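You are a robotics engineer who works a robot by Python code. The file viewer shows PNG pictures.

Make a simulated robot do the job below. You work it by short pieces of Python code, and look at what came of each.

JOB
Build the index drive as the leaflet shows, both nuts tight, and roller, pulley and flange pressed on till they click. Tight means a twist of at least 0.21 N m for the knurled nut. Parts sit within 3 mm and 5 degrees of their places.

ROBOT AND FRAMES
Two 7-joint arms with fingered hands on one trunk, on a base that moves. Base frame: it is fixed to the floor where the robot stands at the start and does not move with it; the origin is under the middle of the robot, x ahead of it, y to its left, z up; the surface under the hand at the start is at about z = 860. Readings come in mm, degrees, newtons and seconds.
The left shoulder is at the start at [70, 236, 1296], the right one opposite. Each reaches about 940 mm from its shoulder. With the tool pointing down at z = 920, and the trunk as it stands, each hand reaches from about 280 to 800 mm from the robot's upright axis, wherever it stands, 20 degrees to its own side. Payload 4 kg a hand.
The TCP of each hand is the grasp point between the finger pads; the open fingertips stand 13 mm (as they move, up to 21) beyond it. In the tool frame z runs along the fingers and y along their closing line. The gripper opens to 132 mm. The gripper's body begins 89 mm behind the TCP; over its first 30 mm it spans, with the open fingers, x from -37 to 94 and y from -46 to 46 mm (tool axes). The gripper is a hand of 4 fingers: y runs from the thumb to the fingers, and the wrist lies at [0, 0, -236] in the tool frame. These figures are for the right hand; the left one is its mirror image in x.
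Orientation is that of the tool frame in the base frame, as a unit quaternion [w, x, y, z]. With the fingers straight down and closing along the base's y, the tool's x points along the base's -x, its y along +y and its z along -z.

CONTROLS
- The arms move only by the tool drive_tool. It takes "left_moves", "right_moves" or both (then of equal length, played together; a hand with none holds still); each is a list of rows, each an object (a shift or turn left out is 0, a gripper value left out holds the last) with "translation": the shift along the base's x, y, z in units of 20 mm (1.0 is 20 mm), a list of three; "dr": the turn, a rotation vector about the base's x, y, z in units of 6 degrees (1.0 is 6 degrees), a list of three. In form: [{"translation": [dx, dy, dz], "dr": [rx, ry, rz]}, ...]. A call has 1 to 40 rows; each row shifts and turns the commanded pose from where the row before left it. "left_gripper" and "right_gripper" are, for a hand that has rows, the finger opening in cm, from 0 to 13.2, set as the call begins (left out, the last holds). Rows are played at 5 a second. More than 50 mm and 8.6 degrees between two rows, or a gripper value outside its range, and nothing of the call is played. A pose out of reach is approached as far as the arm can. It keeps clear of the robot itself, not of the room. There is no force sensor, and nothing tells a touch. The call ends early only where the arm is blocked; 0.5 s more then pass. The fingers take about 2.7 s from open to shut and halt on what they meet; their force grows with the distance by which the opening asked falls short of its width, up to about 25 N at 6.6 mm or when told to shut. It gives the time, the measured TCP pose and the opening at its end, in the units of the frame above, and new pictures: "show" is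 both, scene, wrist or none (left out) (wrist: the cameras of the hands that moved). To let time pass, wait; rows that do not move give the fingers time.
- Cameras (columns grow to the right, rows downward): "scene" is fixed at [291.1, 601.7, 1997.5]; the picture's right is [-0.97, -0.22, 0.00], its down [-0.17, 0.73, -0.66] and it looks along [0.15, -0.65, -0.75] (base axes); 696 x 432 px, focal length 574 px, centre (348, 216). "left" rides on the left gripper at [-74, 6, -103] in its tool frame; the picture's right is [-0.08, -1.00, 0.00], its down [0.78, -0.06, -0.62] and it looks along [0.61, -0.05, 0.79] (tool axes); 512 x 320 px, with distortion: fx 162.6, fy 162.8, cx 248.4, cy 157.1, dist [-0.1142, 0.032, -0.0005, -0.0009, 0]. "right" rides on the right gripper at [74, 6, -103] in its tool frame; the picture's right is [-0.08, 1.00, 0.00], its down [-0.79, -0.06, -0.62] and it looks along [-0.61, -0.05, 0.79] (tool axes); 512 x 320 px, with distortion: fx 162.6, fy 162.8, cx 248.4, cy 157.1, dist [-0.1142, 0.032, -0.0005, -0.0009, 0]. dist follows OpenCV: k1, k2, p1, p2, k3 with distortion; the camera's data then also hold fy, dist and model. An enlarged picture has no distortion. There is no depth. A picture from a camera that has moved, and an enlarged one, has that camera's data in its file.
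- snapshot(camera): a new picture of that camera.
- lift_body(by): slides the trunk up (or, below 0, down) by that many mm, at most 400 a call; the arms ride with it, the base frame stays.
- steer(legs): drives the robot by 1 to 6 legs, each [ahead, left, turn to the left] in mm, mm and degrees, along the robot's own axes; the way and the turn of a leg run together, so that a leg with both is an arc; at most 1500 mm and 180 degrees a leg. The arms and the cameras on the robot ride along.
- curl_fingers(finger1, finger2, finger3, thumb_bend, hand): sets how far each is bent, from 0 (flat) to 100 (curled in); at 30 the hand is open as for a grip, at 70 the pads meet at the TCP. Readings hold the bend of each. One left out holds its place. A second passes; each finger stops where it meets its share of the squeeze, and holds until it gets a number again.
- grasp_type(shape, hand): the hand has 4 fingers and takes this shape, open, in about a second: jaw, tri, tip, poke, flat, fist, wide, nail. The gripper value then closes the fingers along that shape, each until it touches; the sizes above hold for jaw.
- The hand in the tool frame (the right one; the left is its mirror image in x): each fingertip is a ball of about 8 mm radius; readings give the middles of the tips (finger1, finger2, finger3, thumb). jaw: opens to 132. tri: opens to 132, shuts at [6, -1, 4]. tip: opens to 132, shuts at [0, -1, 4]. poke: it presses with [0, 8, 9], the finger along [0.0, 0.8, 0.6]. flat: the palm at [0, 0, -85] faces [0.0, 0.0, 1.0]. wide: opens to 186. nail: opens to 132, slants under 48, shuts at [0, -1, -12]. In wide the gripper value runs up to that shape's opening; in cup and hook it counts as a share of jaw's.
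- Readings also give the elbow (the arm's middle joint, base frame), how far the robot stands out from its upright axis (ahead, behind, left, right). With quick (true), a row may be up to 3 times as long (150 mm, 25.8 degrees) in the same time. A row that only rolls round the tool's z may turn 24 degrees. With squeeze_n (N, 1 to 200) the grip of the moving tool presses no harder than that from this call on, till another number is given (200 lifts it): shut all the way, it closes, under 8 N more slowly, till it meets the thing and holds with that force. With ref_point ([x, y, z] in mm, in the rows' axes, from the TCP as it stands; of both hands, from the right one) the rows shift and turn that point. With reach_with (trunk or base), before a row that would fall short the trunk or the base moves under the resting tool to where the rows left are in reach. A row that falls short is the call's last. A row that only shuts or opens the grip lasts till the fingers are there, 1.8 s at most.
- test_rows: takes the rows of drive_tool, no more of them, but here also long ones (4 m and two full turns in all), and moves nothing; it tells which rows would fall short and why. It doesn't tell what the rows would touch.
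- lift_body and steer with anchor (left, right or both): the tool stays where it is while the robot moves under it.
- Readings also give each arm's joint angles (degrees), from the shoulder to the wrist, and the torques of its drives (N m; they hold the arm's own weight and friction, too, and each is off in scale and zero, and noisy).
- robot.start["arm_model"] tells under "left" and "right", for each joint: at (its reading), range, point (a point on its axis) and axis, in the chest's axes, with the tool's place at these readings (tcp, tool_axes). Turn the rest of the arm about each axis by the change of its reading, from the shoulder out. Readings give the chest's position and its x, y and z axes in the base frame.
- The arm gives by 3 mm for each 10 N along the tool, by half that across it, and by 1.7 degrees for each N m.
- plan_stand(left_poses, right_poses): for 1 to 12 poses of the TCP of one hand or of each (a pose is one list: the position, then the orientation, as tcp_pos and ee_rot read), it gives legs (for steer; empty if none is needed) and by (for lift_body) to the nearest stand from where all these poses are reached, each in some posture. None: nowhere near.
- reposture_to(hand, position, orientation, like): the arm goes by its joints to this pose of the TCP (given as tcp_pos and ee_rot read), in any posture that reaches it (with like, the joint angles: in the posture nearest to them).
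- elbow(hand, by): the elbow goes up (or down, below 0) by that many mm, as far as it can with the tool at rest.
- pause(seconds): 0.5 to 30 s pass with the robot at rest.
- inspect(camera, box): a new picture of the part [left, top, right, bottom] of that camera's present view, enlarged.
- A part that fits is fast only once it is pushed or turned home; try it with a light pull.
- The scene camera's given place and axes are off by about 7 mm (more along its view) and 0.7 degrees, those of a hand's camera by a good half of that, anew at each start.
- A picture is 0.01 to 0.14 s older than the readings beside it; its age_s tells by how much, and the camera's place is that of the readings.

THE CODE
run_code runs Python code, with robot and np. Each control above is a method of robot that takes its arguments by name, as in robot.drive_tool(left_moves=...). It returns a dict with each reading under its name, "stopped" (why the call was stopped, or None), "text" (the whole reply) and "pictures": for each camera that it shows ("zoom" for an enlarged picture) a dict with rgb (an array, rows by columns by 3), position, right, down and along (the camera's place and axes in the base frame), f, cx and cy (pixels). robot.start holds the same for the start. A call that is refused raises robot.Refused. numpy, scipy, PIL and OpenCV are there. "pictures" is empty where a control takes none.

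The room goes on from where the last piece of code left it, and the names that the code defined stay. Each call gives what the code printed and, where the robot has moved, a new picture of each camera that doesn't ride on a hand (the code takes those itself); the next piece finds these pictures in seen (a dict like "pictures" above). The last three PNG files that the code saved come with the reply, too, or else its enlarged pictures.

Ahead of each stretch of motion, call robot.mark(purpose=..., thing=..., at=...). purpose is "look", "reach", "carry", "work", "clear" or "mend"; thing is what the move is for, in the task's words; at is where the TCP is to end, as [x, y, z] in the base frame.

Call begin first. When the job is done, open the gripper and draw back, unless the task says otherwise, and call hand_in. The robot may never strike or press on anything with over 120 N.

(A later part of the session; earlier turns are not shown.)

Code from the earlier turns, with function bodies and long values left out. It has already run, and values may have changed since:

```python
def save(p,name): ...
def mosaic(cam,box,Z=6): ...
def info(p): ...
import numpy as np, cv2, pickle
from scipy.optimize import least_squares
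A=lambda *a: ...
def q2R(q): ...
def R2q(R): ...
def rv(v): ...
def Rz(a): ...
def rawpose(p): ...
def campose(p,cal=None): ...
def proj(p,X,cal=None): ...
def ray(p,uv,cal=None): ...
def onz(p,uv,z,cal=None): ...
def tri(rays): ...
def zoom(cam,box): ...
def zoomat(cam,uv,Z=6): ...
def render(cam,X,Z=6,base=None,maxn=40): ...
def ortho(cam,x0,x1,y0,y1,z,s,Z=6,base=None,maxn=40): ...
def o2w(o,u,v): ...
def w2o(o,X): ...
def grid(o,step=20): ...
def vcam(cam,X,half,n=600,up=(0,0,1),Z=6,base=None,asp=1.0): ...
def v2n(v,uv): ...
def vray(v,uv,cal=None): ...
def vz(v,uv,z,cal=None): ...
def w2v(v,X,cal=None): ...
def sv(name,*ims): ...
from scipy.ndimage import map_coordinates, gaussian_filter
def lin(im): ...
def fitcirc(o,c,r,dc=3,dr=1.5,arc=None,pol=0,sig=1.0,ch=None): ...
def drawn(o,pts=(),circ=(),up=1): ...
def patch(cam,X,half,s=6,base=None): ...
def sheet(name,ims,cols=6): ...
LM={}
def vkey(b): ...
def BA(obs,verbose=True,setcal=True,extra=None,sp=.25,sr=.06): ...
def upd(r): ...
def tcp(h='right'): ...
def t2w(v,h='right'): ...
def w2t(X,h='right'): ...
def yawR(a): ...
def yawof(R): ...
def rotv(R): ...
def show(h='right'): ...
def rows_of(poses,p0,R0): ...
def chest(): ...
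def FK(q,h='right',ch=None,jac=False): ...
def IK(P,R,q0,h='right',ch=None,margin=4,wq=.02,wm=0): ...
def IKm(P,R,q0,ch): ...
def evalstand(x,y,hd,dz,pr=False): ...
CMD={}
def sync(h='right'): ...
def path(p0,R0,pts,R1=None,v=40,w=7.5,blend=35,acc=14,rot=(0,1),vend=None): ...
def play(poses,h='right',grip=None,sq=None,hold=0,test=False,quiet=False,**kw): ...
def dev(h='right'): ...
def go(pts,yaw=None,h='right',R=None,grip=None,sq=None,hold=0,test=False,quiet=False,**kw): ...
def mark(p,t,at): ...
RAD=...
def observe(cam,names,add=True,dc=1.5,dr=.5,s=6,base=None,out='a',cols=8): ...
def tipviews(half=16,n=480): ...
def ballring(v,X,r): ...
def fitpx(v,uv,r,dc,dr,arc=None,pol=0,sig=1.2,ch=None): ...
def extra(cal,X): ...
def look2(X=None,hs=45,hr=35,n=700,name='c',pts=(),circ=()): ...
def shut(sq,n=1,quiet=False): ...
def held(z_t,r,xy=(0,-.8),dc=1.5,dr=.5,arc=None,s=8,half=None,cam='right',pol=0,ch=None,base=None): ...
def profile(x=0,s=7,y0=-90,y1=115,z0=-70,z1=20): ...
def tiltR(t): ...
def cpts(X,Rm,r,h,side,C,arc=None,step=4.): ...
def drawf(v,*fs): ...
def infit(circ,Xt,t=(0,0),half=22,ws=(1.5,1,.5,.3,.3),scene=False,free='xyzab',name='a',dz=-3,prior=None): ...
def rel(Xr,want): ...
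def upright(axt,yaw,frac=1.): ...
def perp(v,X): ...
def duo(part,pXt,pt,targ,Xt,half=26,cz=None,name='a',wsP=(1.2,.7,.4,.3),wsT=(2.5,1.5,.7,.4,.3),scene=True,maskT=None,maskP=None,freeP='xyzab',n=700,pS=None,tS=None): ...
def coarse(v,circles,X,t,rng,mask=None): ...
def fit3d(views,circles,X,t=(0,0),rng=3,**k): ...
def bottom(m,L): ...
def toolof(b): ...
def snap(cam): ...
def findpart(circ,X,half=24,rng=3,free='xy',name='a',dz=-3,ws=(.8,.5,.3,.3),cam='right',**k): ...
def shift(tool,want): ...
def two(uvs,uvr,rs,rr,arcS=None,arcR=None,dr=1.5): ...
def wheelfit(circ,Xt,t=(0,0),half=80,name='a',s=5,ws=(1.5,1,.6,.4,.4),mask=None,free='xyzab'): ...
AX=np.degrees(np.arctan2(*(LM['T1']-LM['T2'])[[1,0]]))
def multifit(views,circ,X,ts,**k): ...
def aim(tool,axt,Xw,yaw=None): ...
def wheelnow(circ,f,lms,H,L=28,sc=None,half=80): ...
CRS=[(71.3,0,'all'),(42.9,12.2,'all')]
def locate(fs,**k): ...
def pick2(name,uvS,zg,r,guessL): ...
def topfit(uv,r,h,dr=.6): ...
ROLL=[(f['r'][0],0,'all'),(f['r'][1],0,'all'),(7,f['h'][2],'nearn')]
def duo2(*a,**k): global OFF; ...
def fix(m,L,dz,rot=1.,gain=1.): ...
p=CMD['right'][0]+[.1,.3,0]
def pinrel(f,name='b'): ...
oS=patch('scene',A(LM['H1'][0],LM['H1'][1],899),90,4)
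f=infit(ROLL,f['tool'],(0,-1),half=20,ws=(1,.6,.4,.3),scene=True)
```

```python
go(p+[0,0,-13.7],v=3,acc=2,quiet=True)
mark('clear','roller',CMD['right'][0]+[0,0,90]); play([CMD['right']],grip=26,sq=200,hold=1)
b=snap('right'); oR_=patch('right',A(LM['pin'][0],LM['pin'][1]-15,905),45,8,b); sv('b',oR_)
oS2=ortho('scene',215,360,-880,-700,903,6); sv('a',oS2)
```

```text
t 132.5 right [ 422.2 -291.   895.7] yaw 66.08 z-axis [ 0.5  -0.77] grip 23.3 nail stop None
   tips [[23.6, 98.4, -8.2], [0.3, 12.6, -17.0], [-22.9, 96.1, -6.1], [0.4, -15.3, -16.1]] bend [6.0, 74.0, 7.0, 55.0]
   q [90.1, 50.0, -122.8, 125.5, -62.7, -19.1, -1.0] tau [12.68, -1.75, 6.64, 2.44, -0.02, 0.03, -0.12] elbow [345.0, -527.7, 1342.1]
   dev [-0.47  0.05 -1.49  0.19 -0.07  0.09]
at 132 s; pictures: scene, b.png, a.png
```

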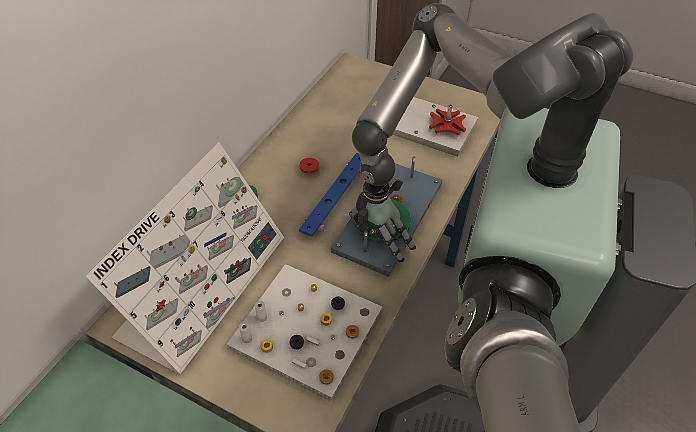

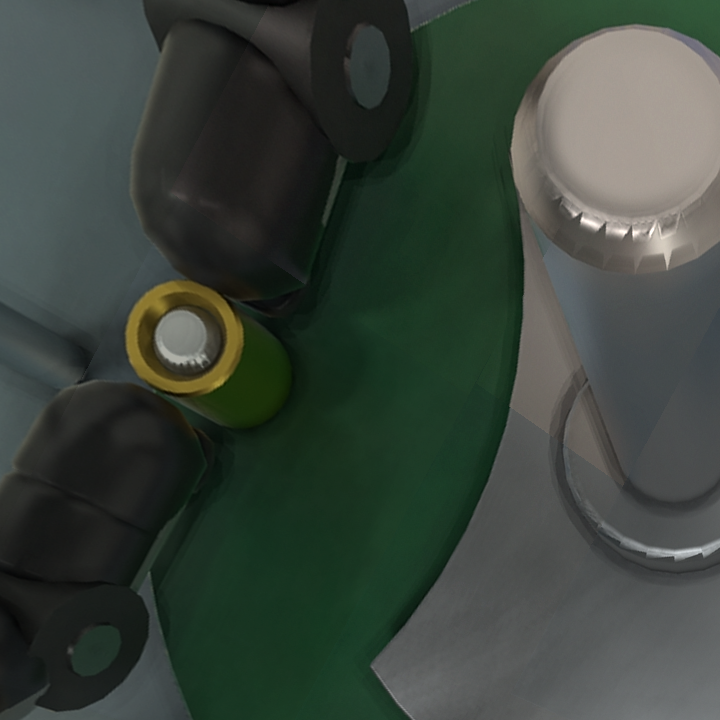

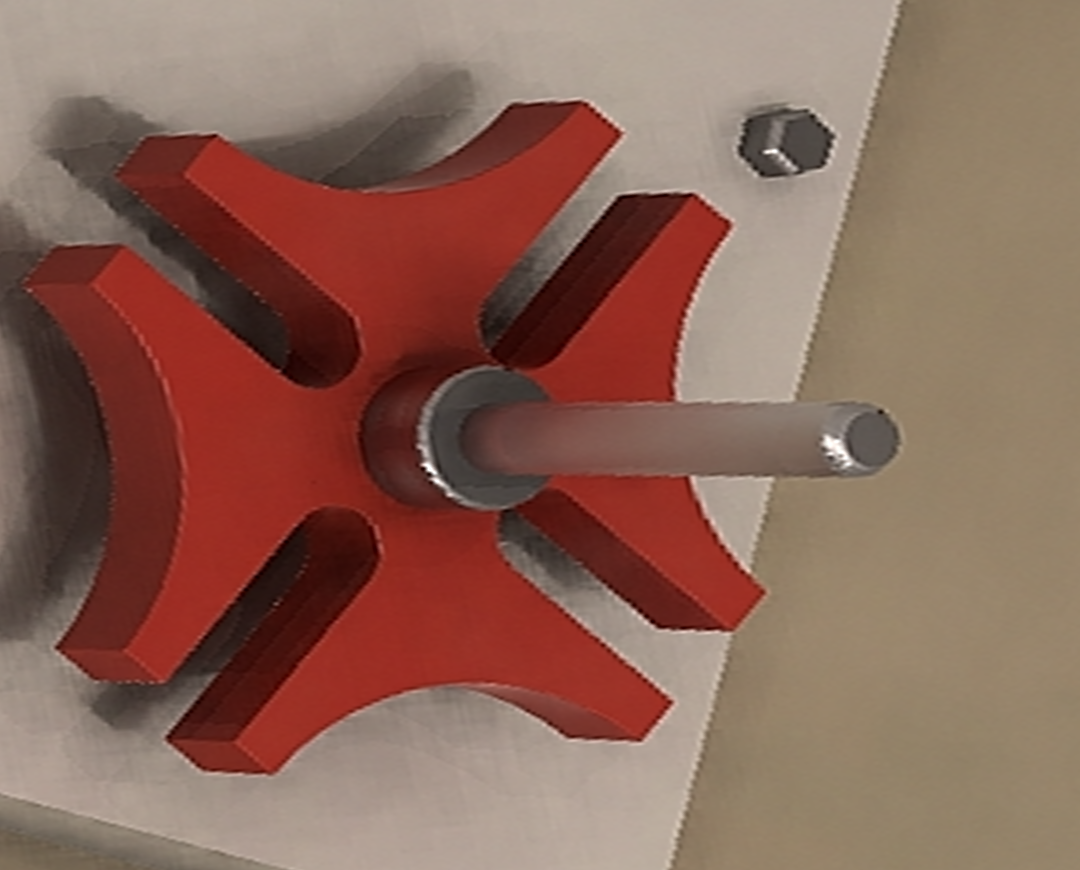

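```python
upd(robot.pause(seconds=.5)); show()
va,vb=look2(LM['pin']+[0,0,-5],30,30,700)
```

```text
t 133.0 right [ 422.  -291.2  896.7] yaw 66.08 z-axis [ 0.5  -0.77] grip 23.3 nail stop None
   tips [[23.5, 102.2, -11.7], [-0.3, 20.9, -10.2], [-22.8, 101.1, -11.7], [0.0, -24.3, -11.8]] bend [1.0, 67.0, 2.0, 50.0]
   q [90.2, 50.0, -122.8, 125.6, -62.8, -19.1, -1.0] tau [12.97, -0.58, 6.4, 2.1, -0.1, 0.08, -0.01] elbow [345.0, -527.7, 1342.1]
at 133 s; pictures: scene, c.png
```

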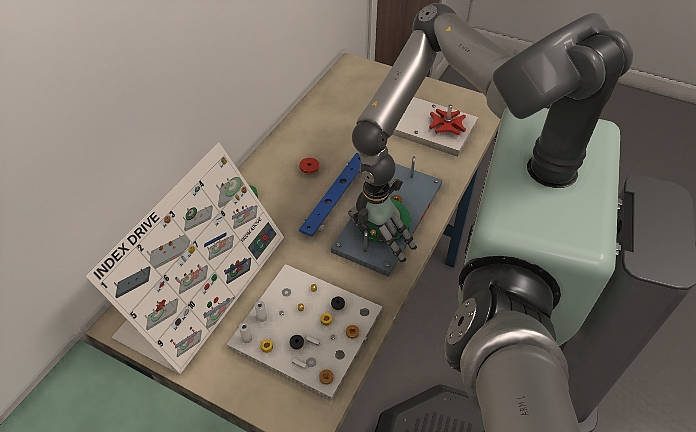

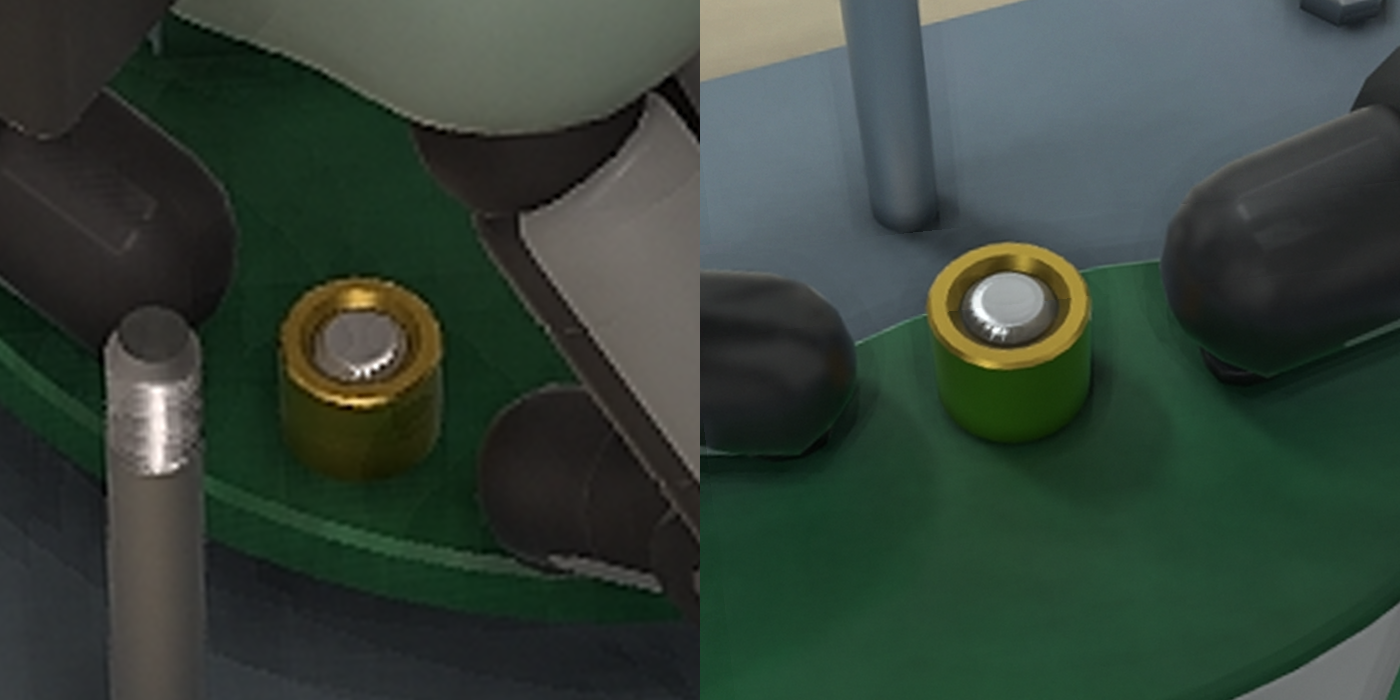

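```python
S=A(287,-765,963.2); Rw=yawR(95.3); g=S+[0,0,8]-Rw@A(0,-.8,0)
p=CMD['right'][0]; pts=[[p[0],p[1],995],[400,-540,1000],[g[0],g[1]+20,995],g]
ps=path(*CMD['right'],pts,Rw,blend=[20,80,15],v=40,acc=11,rot=(.25,.9))
r=play(ps,test=True)
if 'every row' in r['text']:
    mark('reach','star wheel',g+[0,0,-40]); play(ps)
    b=snap('right'); o=patch('right',A(S[0],S[1],908),70,6,b); sv('a',o)
    oS=patch('scene',A(LM['H1'][0],LM['H1'][1],899),85,4); gc=fit3d([oS],CRS+[(4.25,68.5,'all')],A(LM['H1'][0],LM['H1'][1],899.5),free='xyab',ws=(1.2,.8,.5,.4),rng=2); sv('c',drawf(oS,gc))
```

```text
19 every row is in reach
right fingertips at the last pose, as now bent (base frame): [[187.0, -797.0, 983.0], [265.0, -767.0, 981.0], [183.0, -752.0, 982.0], [310.0, -763.0, 983.0]]
t 137.9 right [ 287.2 -764.6  970.5] yaw 95.11 z-axis [-0.24 -0.09] grip 27.2 nail stop None
   tips [[23.2, 103.2, -12.5], [0.3, 20.7, -10.3], [-22.8, 101.1, -11.7], [-0.3, -23.3, -12.6]] bend [1.0, 67.0, 2.0, 51.0]
   q [66.3, 99.2, -86.1, 77.5, -71.6, 7.7, -121.4] tau [3.93, 8.63, 8.25, -0.65, -0.11, -0.05, -0.03] elbow [68.8, -598.1, 1367.7]
   dev [ 1.    0.47 -0.7  -0.09  0.24 -0.19]
fit [ 407.48 -350.49  899.5 ] lean [0.02 0.31] r [71.3  42.9   4.25] h [ 0.  12.2 68.5] q 0.103 n 200
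at 138 s; pictures: scene, a.png, c.png
```

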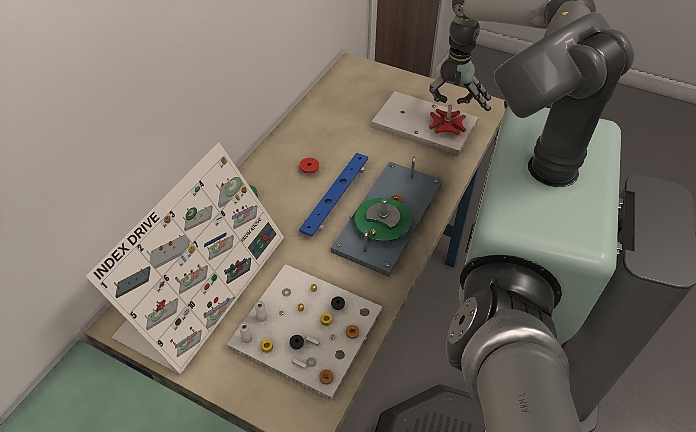

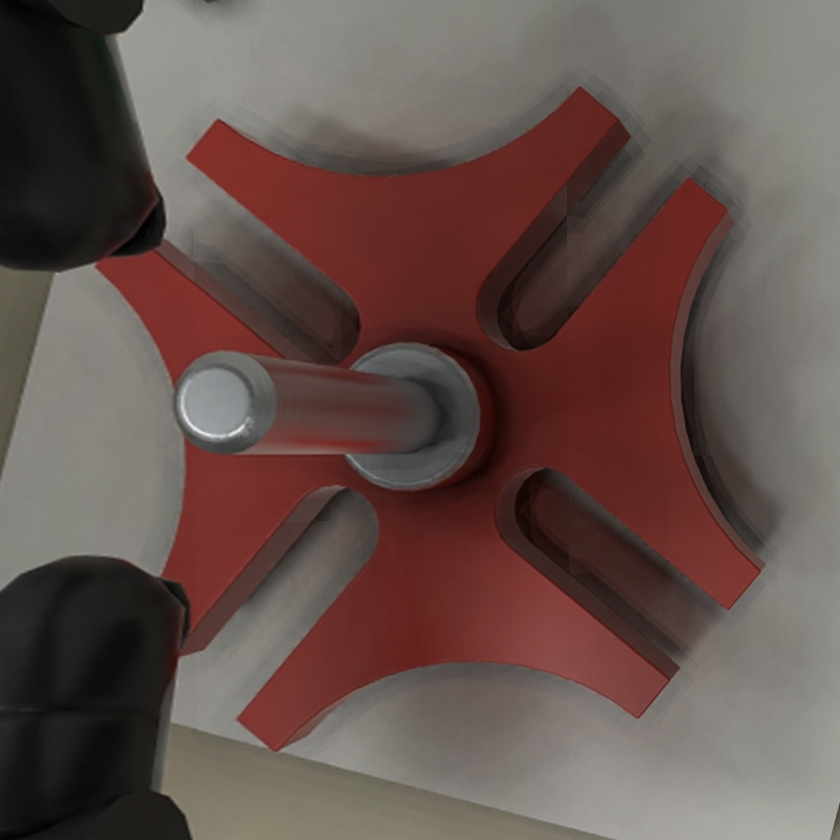

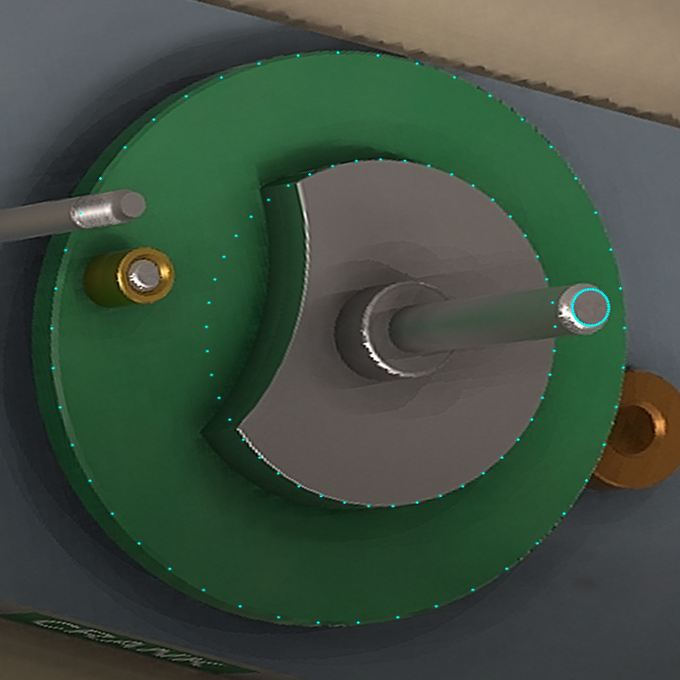

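```python
lib12=r'''
def starmodel(w,ra,dc,htop):
    P=[];T=[]
    for k in range(4):
        R=Rz(90*k)
        for s in (-1,1):
            x=np.arange(27,58,2.); P.append(np.stack([x,0*x+s*w,0*x],-1)@R.T); T.append(np.tile(R@A(1,0,0),(len(x),1)))
        R=Rz(90*k+45); a=np.radians(np.arange(-36,36.1,3))
        P.append(np.stack([dc-ra*np.cos(a),ra*np.sin(a),0*a],-1)@R.T); T.append(np.stack([np.sin(a),np.cos(a),0*a],-1)@R.T)
    a=np.radians(np.arange(0,360,10.)); P.append(np.stack([4.25*np.cos(a),4.25*np.sin(a),0*a+htop],-1)); T.append(np.stack([-np.sin(a),np.cos(a),0*a],-1))
    return np.vstack(P),np.vstack(T)
def fitmodel(v,model,x0,free,ws=(1.5,1,.6,.4,.3),pr=True,chan=None):
    """x: centre xyz, lean a b, turn, then the model's own numbers"""
    im=gaussian_filter(lin(v['rgb']),(1.3,1.3,0)); gy,gx=np.gradient(im,axis=(0,1)); k=v['k'] if 'k' in v else 1/v['s']; x=A(x0).copy()
    def W(x):
        P,T=model(*x[6:]); R=tiltR(x[3:5])@Rz(x[5]); return x[:3]+P@R.T,T@R.T
    for w in ws:
        P,T=W(x); uv=w2v(v,P); tg=w2v(v,P+.1*T)-uv; n=np.stack([tg[:,1],-tg[:,0]],-1); n/=np.linalg.norm(n,axis=1,keepdims=True)
        s=np.arange(-w/k,w/k+.01,.2)[:,None]; u=uv[:,0]+s*n[:,0]-.5; vv=uv[:,1]+s*n[:,1]-.5
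        g=np.linalg.norm(np.stack([map_coordinates(gx[...,j],[vv,u],order=1)*n[:,0]+map_coordinates(gy[...,j],[vv,u],order=1)*n[:,1] for j in range(3)],-1),axis=-1)
        j=g.argmax(0); ok=(j>0)&(j<len(s)-1)&(g.max(0)>.006); e=uv+s[j]*n
        def f(y):
            z=x.copy(); z[free]=y; return (((w2v(v,W(z)[0])-e)*n).sum(1)*k)[ok]
        r=least_squares(f,x[free],loss='cauchy',f_scale=max(.06,w/6)); x[free]=r.x
    sc=float((abs(r.fun)<.15).sum())
    if pr: print('model',x,'q %.3f n %d'%(np.median(abs(r.fun)),sc))
    return dict(x=x,X=x[:3].copy(),t=x[3:5].copy(),ax=tiltR(x[3:5])[:,2],R=tiltR(x[3:5])@Rz(x[5]),P=W(x)[0],sc=sc)
def drawm(v,f):
    im=np.ascontiguousarray(v['rgb'].copy())
    for u,w in w2v(v,f['P']): cv2.circle(im,(int((u-.5)*16),int((w-.5)*16)),14,(0,255,255),-1,cv2.LINE_AA,4)
    return im
'''
open('lib12.py','w').write(lib12); exec(lib12)
X0=vz(oS2,A(428,438),908); gs=fitmodel(oS2,starmodel,[*X0,0,0,50.3,8,44.3,84.85,55],[0,1,5,6,7,8,9])
X0=o2w(o,430,417); fh=fitmodel(o,starmodel,[*X0,0,0,50.3,*gs['x'][6:]],[0,1,2,5,9]); print(w2t(fh['X']),tcp()[0],CMD['right'][0])
fh2=fitmodel(o,starmodel,fh['x'],[0,1,5,6,7,9],ws=(.4,.3))
sv('a',drawm(o,fh),drawm(oS2,gs))
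```

```text
model [ 287.   -765.07  908.      0.      0.     50.16    7.54   44.19   85.29   55.69] q 0.077 n 182
model [ 287.26 -765.84  906.84    0.      0.     50.15    7.54   44.19   85.29   55.46] q 0.073 n 187
[ 1.83 -2.42 64.63] [ 284.86 -764.13  971.48] [ 286.2  -765.07  971.2 ]
model [ 287.22 -765.72  906.84    0.      0.     50.11    7.66   44.17   85.29   55.23] q 0.067 n 187
at 138 s; pictures: a.png
```

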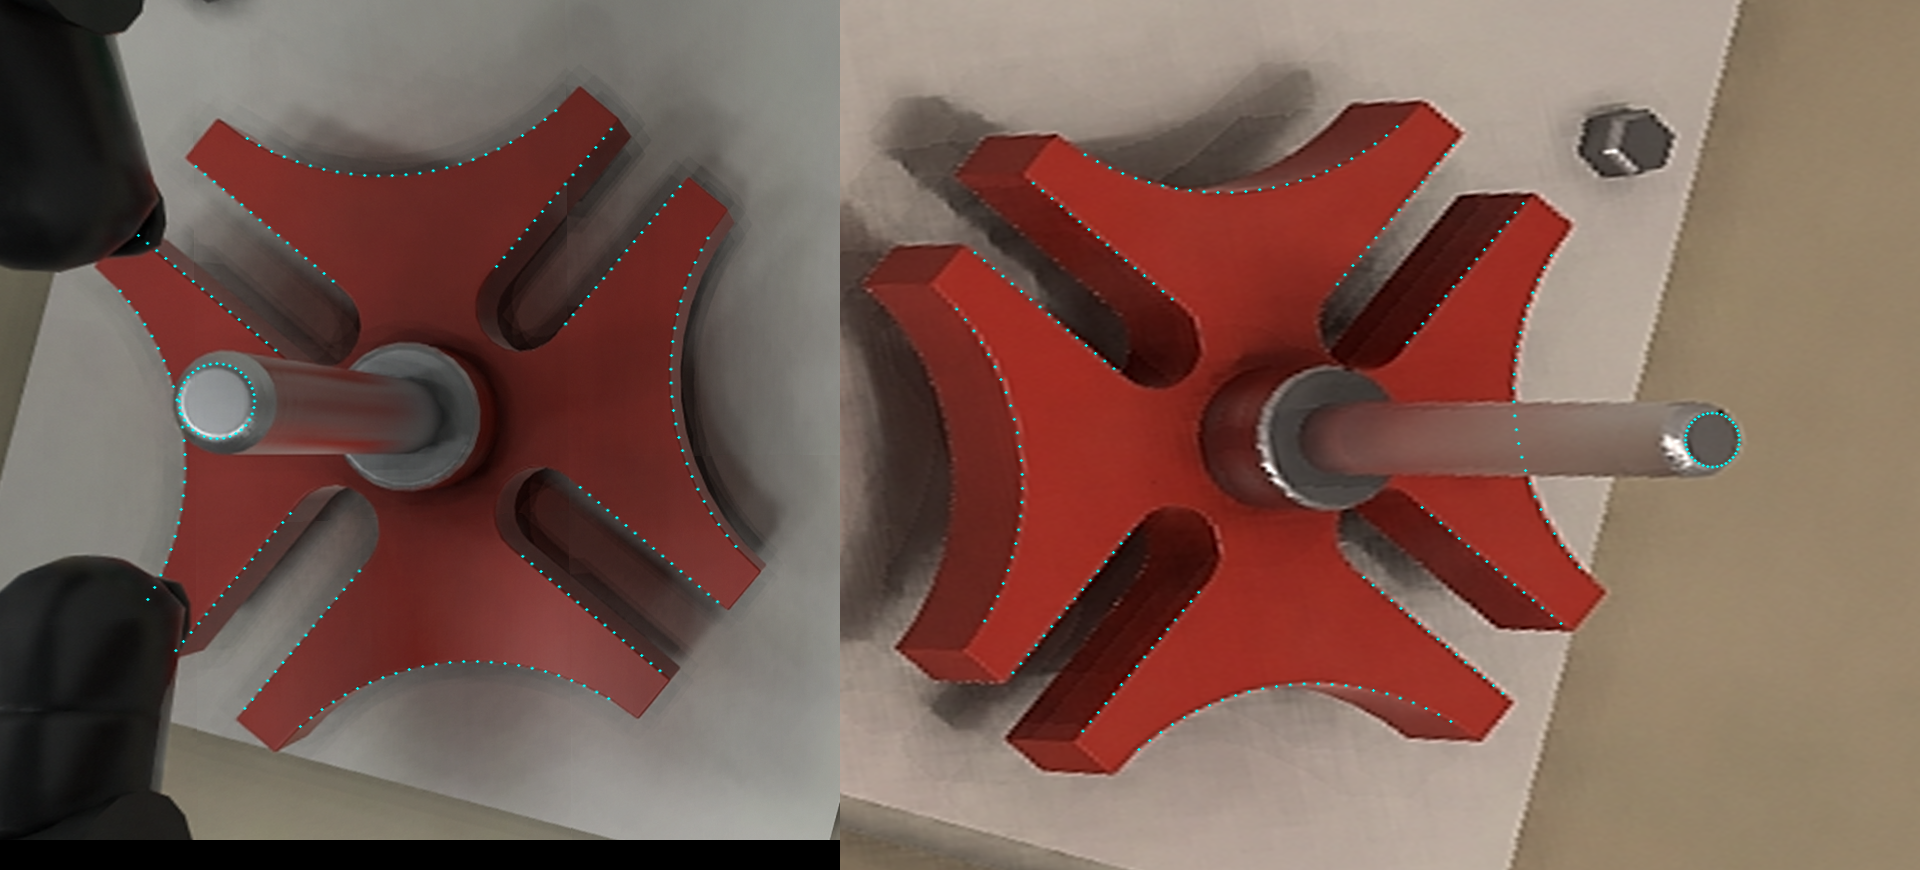

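```python
SM=[7.6,44.18,85.29,55.4]
p=CMD['right'][0]+shift(w2t(fh['X']),(0,-1.2)); mark('reach','star wheel',p+[0,0,-41])
go([p+[0,0,-12],p+[0,0,-41]],v=12,acc=7,blend=5)
shut(18,5)
mark('carry','star wheel',LM['H2']+[0,0,55])
go(CMD['right'][0]+[0,0,36],v=5,acc=2)
def starfit(tool,Rt,name='a'):
    b=snap('right'); X=t2w(tool); R=tcp()[1]@Rt; o=patch('right',X,68,6,b); t=np.degrees(R[:2,2]); psi=np.degrees(np.arctan2(R[1,0],R[0,0])); best=None
    for dt in [(0,0),(2,0),(-2,0),(0,2),(0,-2)]:
        for dp in (0,-2,2):
            ff=fitmodel(o,starmodel,[*X,*(t+dt),psi+dp,*SM],[0,1,2,3,4,5],ws=(3,2,1.2,.7,.4,.3),pr=False)
            if best is None or ff['sc']>best['sc']: best=ff
    f=best; f['tool']=w2t(f['X']); f['Rt']=tcp()[1].T@f['R']; f['axt']=f['Rt'][:,2]; f['o']=o; f['b']=b
    print('star',f['x'][:6],f['sc'],'tool',f['tool'],'lean in tool',np.degrees(f['axt'][:2])); sv(name,drawm(o,f)); return f
f=starfit(A(0,-2,24),yawR(95.3).T@Rz(50.15))
```

```text
t 139.6 right [ 287.9 -766.   929.5] yaw 95.11 z-axis [-0.08  0.08] grip 27.2 nail stop None
   tips [[23.2, 103.2, -12.5], [0.3, 20.7, -10.3], [-22.8, 101.1, -11.7], [-0.3, -23.3, -12.6]] bend [1.0, 67.0, 2.0, 51.0]
   q [63.0, 96.4, -90.5, 75.2, -64.1, 9.5, -120.1] tau [4.02, 10.07, 7.55, -0.85, -0.1, -0.16, -0.02] elbow [86.0, -599.5, 1358.8]
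   dev [ 0.32  0.78 -0.7   0.08  0.08 -0.19]
t 142.0 right [ 287.6 -766.2  929.4] yaw 95.11 z-axis [-0.32 -0.01] grip 6.3 nail stop None
   tips [[23.0, 89.0, -0.8], [-0.5, 9.9, -11.2], [-23.3, 79.0, 3.1], [0.4, -14.0, -12.8]] bend [15.0, 74.0, 25.0, 90.0]
   q [63.0, 96.3, -90.5, 75.1, -64.2, 9.4, -120.1] tau [4.22, 9.03, 8.05, -1.05, 0.25, 0.07, -0.04] elbow [86.0, -599.5, 1358.8]
   dev [ 0.02  0.58 -0.8  -0.01  0.32 -0.19]
t 144.4 right [ 287.5 -766.4  964.8] yaw 95.11 z-axis [-0.16 -0.01] grip 5.9 nail stop None
   tips [[23.0, 89.0, -0.8], [-0.5, 9.9, -11.2], [-23.5, 78.3, 4.0], [0.4, -14.0, -12.8]] bend [15.0, 74.0, 26.0, 90.0]
   q [64.3, 98.6, -85.5, 76.7, -70.5, 8.2, -121.5] tau [4.35, 10.19, 9.07, -1.01, -0.08, -0.07, -0.11] elbow [76.8, -598.5, 1368.9]
   dev [-0.08  0.38 -1.4  -0.01  0.16 -0.19]
star [ 289.43 -767.27  940.57   -2.04   -1.3    50.25] 147.0 tool [ 0.09 -2.95 24.47] lean in tool [1.13 2.4 ]
at 144 s; pictures: scene, a.png
```

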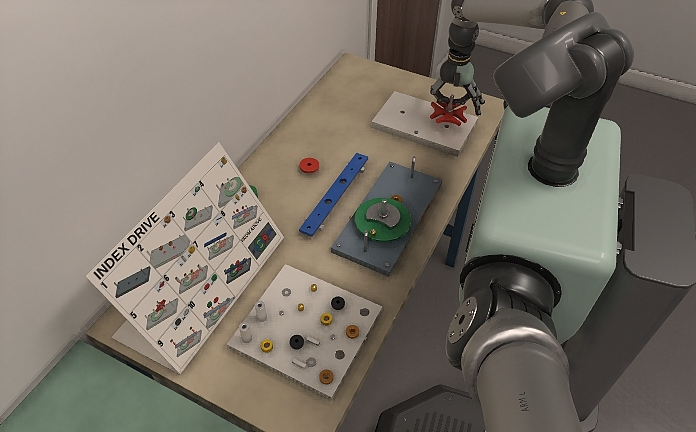

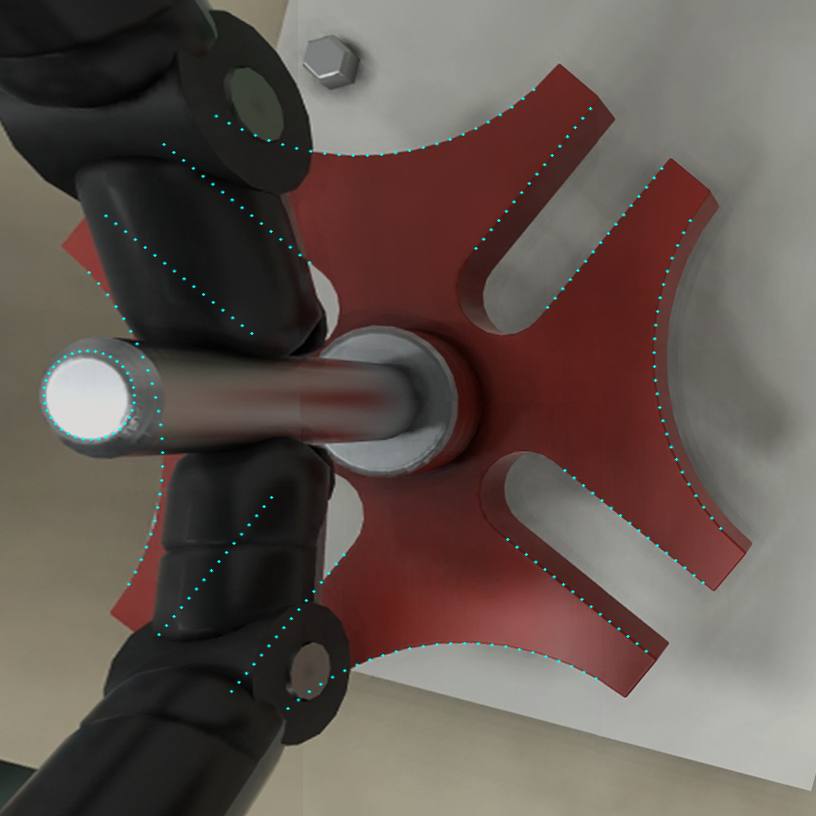

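```python
PSI=AX-45; H=LM['H2']
Rp=Rz(PSI)@f['Rt'].T; g=A(H[0],H[1],942.5)-Rp@f['tool']; print(yawof(Rp))
p=CMD['right'][0]; pts=[[p[0]+3,p[1]+3,998],[405,-570,1000],[g[0]+3,g[1]-3,1000],g]
ps=path(*CMD['right'],pts,Rp,blend=[20,60,22],v=28,acc=6,rot=(.1,.8))
r=play(ps,test=True)
if 'every row' in r['text']:
    play(ps); f=starfit(f['tool'],f['Rt'])
    LM['Gt']=A(407.5,-350.6,968); RAD['Gt']=4.25
    fs=observe('right',['T1','Gt','bH1','bH2','bO1','bT1','N2','b3'],dc=2.5,add=False,base=f['b'],out='b')
    oS=patch('scene',A(H[0],H[1],940),90,5); sv('c',oS)
```

```text
75.16336706610636
20 every row is in reach
right fingertips at the last pose, as now bent (base frame): [[292.0, -432.0, 971.0], [374.0, -430.0, 977.0], [314.0, -390.0, 965.0], [398.0, -436.0, 978.0]]
t 151.5 right [ 382.7 -431.8  967. ] yaw 75.34 z-axis [-2.6  -0.56] grip 4.9 nail stop None
   tips [[23.0, 89.0, -0.8], [0.6, 8.5, -10.3], [-23.5, 78.3, 4.0], [-0.1, -14.3, -11.5]] bend [15.0, 74.0, 26.0, 89.0]
   q [-44.0, 114.6, 15.0, 129.1, -56.8, -3.5, -30.9] tau [10.86, 9.09, 7.67, 0.47, -0.26, 0.03, 0.04] elbow [222.2, -579.6, 1445.7]
   dev [-1.01  0.64 -0.06 -0.08  0.    0.18]
star [ 385.63 -434.36  941.81   -0.92   -0.42   29.84] 161.0 tool [ 0.01 -3.34 25.03] lean in tool [1.97 3.25]
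T1 right [ 433.66 -253.93  956.53] d [ 0.53 -1.58] r 3.02 q 0.02 good 0.85
Gt right [ 407.26 -352.76  968.  ] d [-0.24 -2.16] r 4.20 q 0.07 good 0.78
bH1 right [ 562.14 -392.84  882.03] d [ 0.73 -0.51] r 10.24 q 0.04 good 0.71
bH2 right [ 540.52 -475.    882.24] d [ 0.75 -0.73] r 10.23 q 0.03 good 0.93
bO1 right [ 576.42 -344.04  882.05] d [ 1.6  -2.46] r 2.75 q 0.07 good 0.77
bT1 right [ 584.87 -290.07  882.03] d [-2.65  2.46] r 5.01 q 0.06 good 0.65
N2 right [463.21 -88.54 891.34] d [ 0.3  -1.02] r 3.89 q 0.02 good 0.76
b3 right [416.17 -26.21 885.  ] d [ 0.5  -0.19] r 7.04 q 0.02 good 0.75
at 152 s; pictures: scene, a.png, b.png, c.png
```

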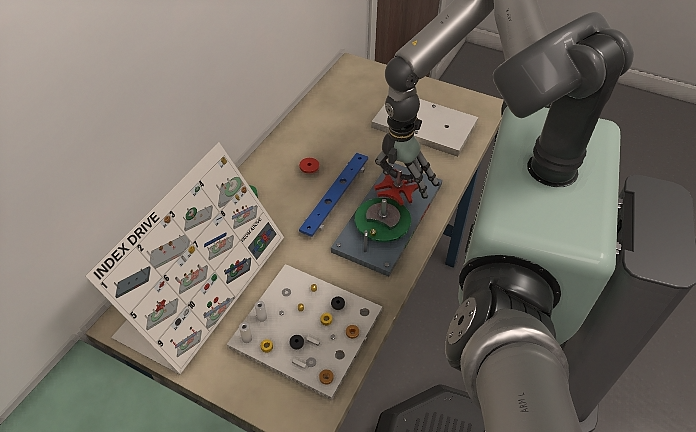

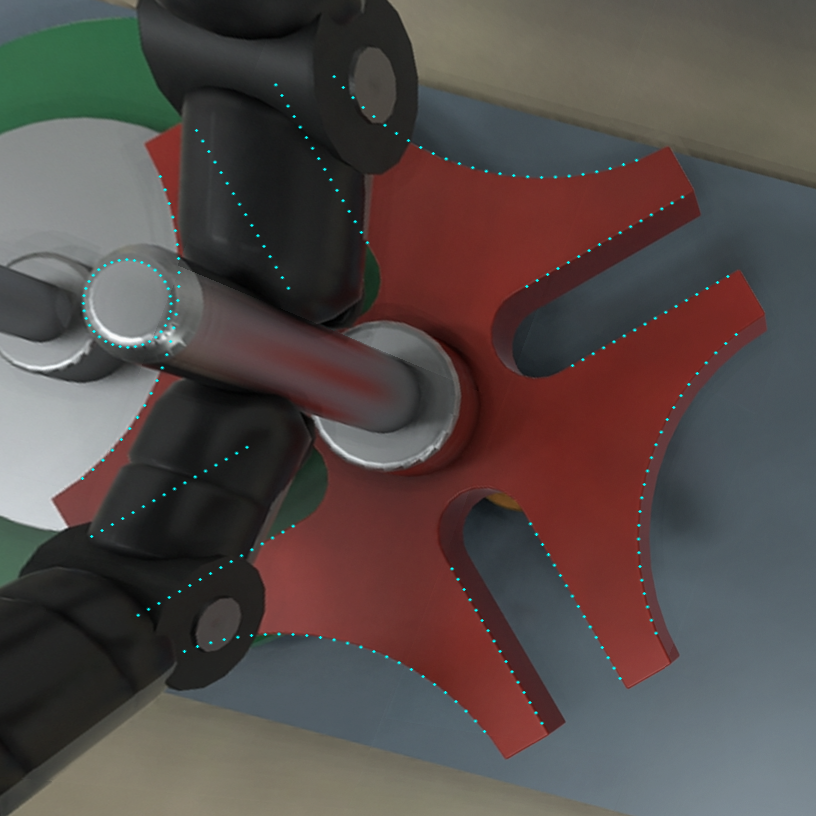

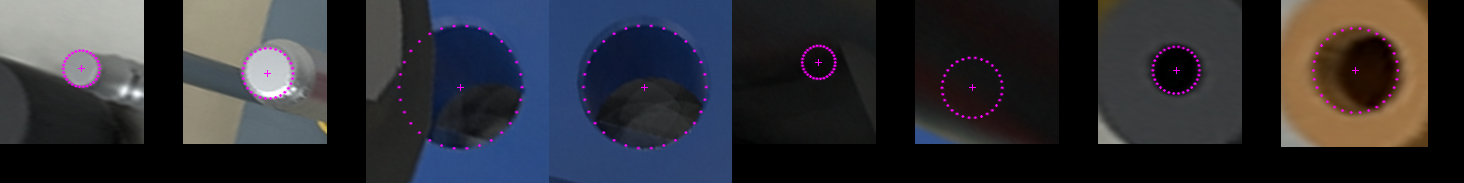

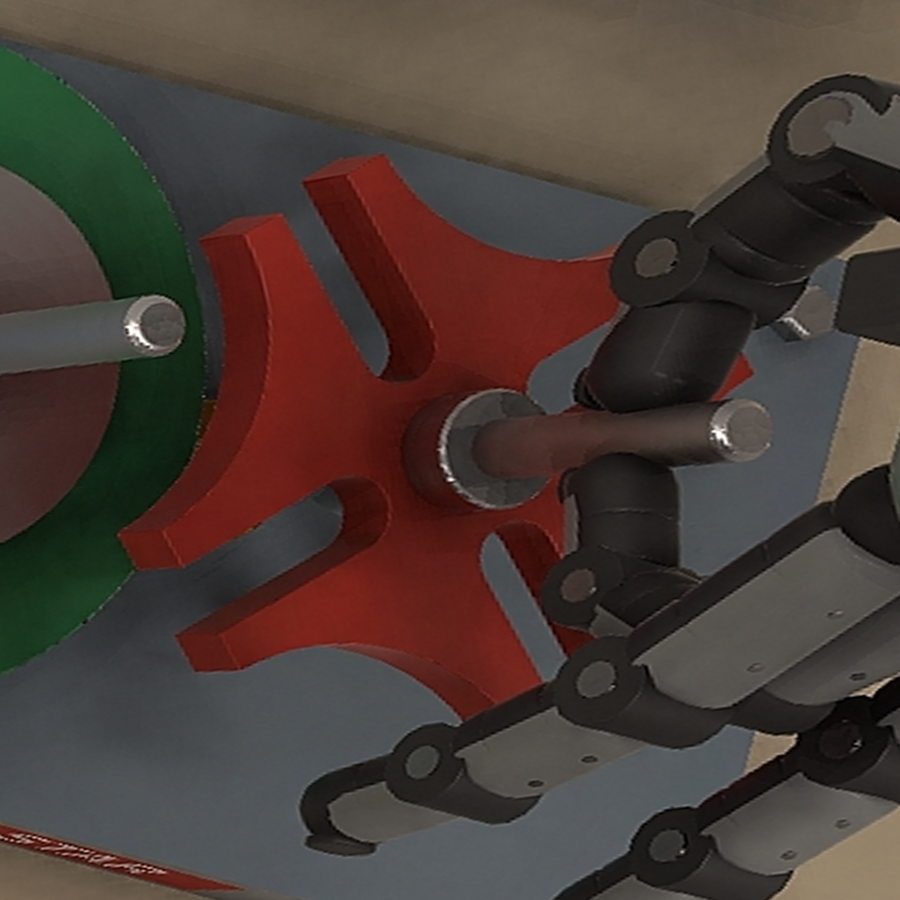

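```python
def starwhere(f,lms=('T1','bH1','bH2','N2','b3'),L=40):
    fs=observe('right',list(lms),dc=2,add=False,base=f['b'],out=None); locate(fs)
    Xm=locate.T+locate.R@f['tool']; R=locate.R@f['Rt']; t=np.degrees(R[:2,2]); psi=np.degrees(np.arctan2(R[1,0],R[0,0]))
    oS=patch('scene',Xm+[0,-10,0],80,5); g=fitmodel(oS,starmodel,[*Xm,*t,psi,*SM],[0,1,5],ws=(2,1.2,.7,.4,.3))
    f['Xm']=Xm; f['Xs']=g['X']; f['psi']=(psi+g['x'][5])/2; f['axm']=R[:,2]
    print('map',Xm,'lean',t,'turn err',psi-PSI,g['x'][5]-PSI,'end off hand',(Xm-L*R[:,2]-H)[:2],'scene',(g['X']-L*R[:,2]-H)[:2]); sv('a',drawm(f['o'],f),drawm(oS,g))
starwhere(f)
```

```text
T1 right [ 433.68 -253.91  956.53] d [ 0.55 -1.56] r 3.03 q 0.02 good 0.84
bH1 right [ 562.13 -392.85  882.03] d [ 0.73 -0.52] r 10.23 q 0.04 good 0.71
bH2 right [ 540.52 -475.    882.24] d [ 0.75 -0.73] r 10.24 q 0.03 good 0.91
N2 right [463.21 -88.56 891.34] d [ 0.3  -1.04] r 3.91 q 0.02 good 0.78
b3 right [416.18 -26.22 885.  ] d [ 0.52 -0.2 ] r 7.04 q 0.02 good 0.71
true [ 382.67 -432.37  967.23] corr [-0.92  0.86  0.28 -0.03  0.01 -0.07] OFF [-1.04  0.07  0.17] res [1.17 0.92 0.54 0.63 1.06]
model [ 384.76 -432.95  942.09   -0.9    -0.39   30.15    7.6    44.18   85.29   55.4 ] q 0.096 n 132
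map [ 384.7  -433.52  942.09] lean [-0.9  -0.39] turn err -0.4419832617179793 -0.058218736804473536 end off hand [-0.1   0.23] scene [-0.03  0.79]
at 152 s; pictures: a.png
```

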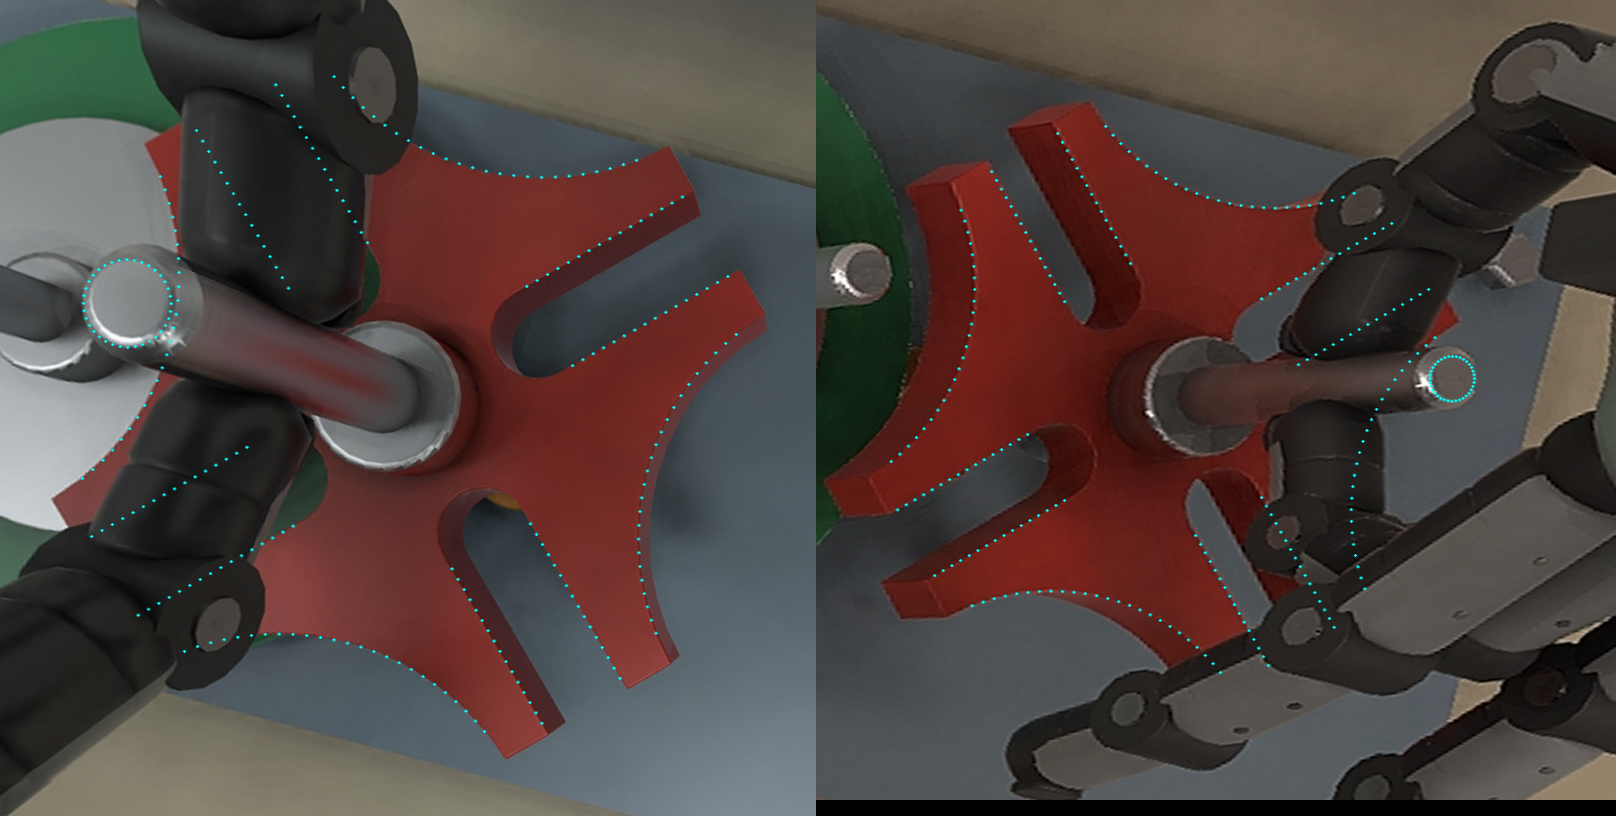

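```python
g,Rg=aim(f['tool'],f['axt'],[H[0],H[1]-.4,938],yaw=PSI-f['psi'])
ps=path(*CMD['right'],[g],Rg,v=3,acc=2)+path(g,Rg,[g+[0,0,-14.5]],v=3,acc=3)
r=play(ps,test=True)
if 'every row' in r['text']:
    play(ps); f=starfit(f['tool'],f['Rt']); starwhere(f,('T1','bH2','N2','b3'))
```

```text
9 every row is in reach
right fingertips at the last pose, as now bent (base frame): [[293.0, -432.0, 954.0], [376.0, -430.0, 959.0], [315.0, -391.0, 947.0], [399.0, -436.0, 958.0]]
t 153.6 right [ 384.1 -431.3  946.9] yaw 75.32 z-axis [-3.61 -0.76] grip 5.2 nail stop None
   tips [[23.0, 89.0, -0.8], [0.6, 8.5, -10.3], [-23.5, 78.3, 4.0], [-0.1, -14.3, -11.5]] bend [15.0, 74.0, 26.0, 89.0]
   q [-49.5, 116.9, 16.3, 126.8, -53.7, -4.2, -30.9] tau [11.2, 7.68, 6.38, 1.19, -0.15, -0.07, 0.03] elbow [242.8, -576.1, 1442.4]
   dev [-0.73  1.33 -1.59  0.12  0.11 -0.07]
star [ 386.05 -433.57  923.59   -0.02   -0.11   29.84] 152.0 tool [ 0.05 -3.4  25.05] lean in tool [1.81 3.29]
T1 right [ 433.85 -251.12  956.53] d [0.73 1.23] r 2.70 q 0.03 good 0.68
bH2 right [ 541.32 -473.53  882.24] d [1.55 0.74] r 10.30 q 0.03 good 0.97
N2 right [464.12 -85.45 891.34] d [1.21 2.07] r 3.95 q 0.03 good 0.66
b3 right [416.93 -23.88 885.  ] d [1.27 2.14] r 6.63 q 0.04 good 0.38
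true [ 383.72 -432.89  948.66] corr [-0.65 -0.59 -0.12 -0.02  0.18 -0.01] OFF [-1.11 -0.26  0.16] res [0.61 0.32 0.51]
model [ 385.05 -433.72  923.46    0.16   -0.09   29.95    7.6    44.18   85.29   55.4 ] q 0.080 n 132
map [ 385.32 -434.17  923.46] lean [ 0.16 -0.09] turn err -0.37485448878720007 -0.2571203131191666 end off hand [-0.22 -0.63] scene [-0.48 -0.18]
at 154 s; pictures: scene, a.png
```

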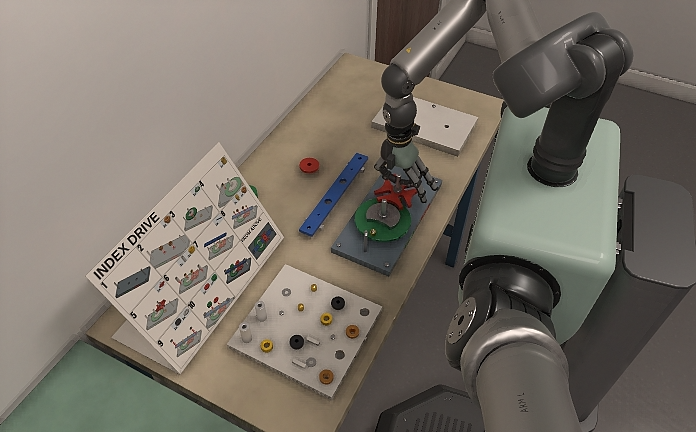

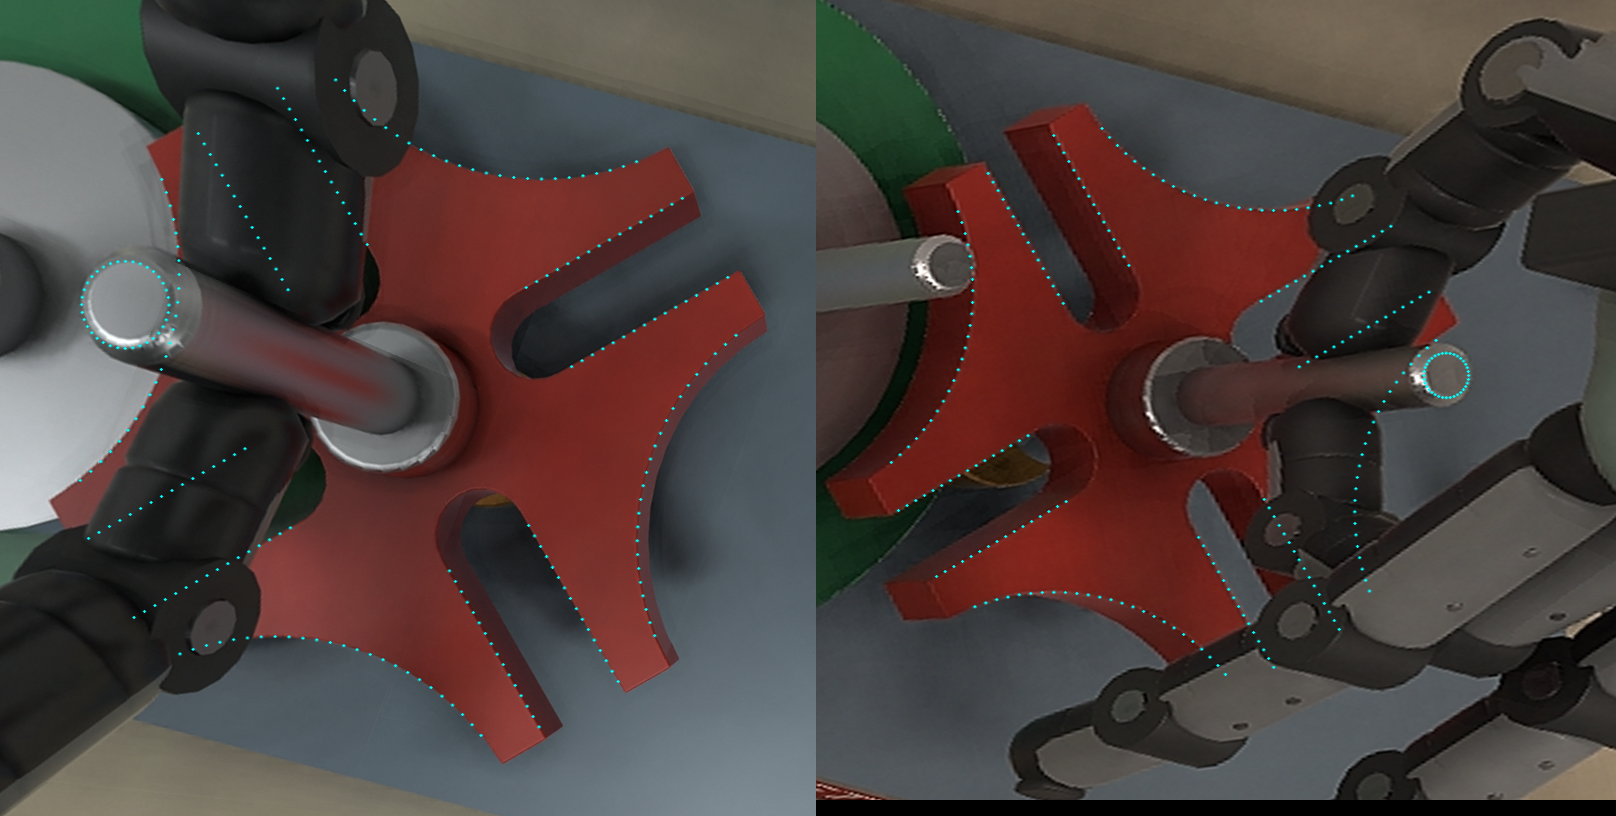

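```python
go(CMD['right'][0]+[.2,0,-11.5],R=Rz(.2)@CMD['right'][1],v=2.5,acc=2)
f=starfit(f['tool'],f['Rt'])
if f['X'][2]<914.5:
    mark('clear','star wheel',CMD['right'][0]+[0,0,55]); play([CMD['right']],grip=30,sq=200,hold=3)
    f=starfit(f['tool'],f['Rt']); starwhere(f,('T1','bH2','N2'))
```

```text
t 155.2 right [ 384.8 -432.2  936.1] yaw 75.74 z-axis [-3.51 -0.7 ] grip 5.2 nail stop None
   tips [[23.0, 89.0, -0.8], [0.6, 8.5, -10.3], [-23.5, 78.3, 4.0], [-0.1, -14.3, -11.5]] bend [15.0, 74.0, 26.0, 89.0]
   q [-52.1, 117.5, 16.5, 125.7, -51.9, -5.1, -31.8] tau [10.58, 7.58, 6.35, 0.56, -0.13, 0.07, -0.05] elbow [253.2, -572.7, 1437.5]
   dev [-0.23  0.43 -0.89  0.2   0.02  0.14]
star [ 385.65 -432.34  912.29   -0.22   -1.33   30.25] 144.0 tool [-0.21 -3.4  24.81] lean in tool [2.98 3.15]
t 157.3 right [ 384.4 -433.1  935.3] yaw 75.73 z-axis [-3.53 -0.86] grip 30.6 nail stop None
   tips [[23.5, 102.3, -11.5], [0.1, 23.0, -10.7], [-23.4, 102.1, -11.6], [-0.2, -24.3, -12.6]] bend [1.0, 66.0, 2.0, 50.0]
   q [-52.2, 117.6, 16.6, 125.7, -51.9, -5.1, -31.7] tau [10.33, 6.37, 6.08, 0.98, -0.2, -0.04, -0.05] elbow [253.2, -572.7, 1437.5]
   dev [-0.63 -0.47 -1.69  0.04  0.04  0.15]
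star [ 385.73 -434.24  911.16   -0.5     0.23   30.1 ] 175.0 tool [ 0.24 -3.28 25.03] lean in tool [1.56 3.81]
T1 right [ 434.33 -250.3   956.53] d [1.21 2.04] r 2.51 q 0.07 good 0.83
bH2 right [ 539.46 -474.7   882.24] d [-0.31 -0.43] r 10.22 q 0.03 good 0.96
N2 right [461.73 -89.16 891.34] d [-1.18 -1.65] r 3.77 q 0.08 good 0.73
true [ 383.71 -432.25  935.13] corr [-0.47  0.59 -1.19  0.09 -0.56 -0.11] OFF [-1.32  0.38 -1.86] res [2.87 0.21 1.91]
model [ 385.71 -435.74  909.98   -1.06    0.15   30.82    7.6    44.18   85.29   55.4 ] q 0.096 n 115
map [ 385.51 -433.61  909.98] lean [-1.06  0.15] turn err -0.20940796539549567 0.6196190733280105 end off hand [ 0.83 -0.24] scene [ 1.03 -2.37]
at 157 s; pictures: scene, a.png
```

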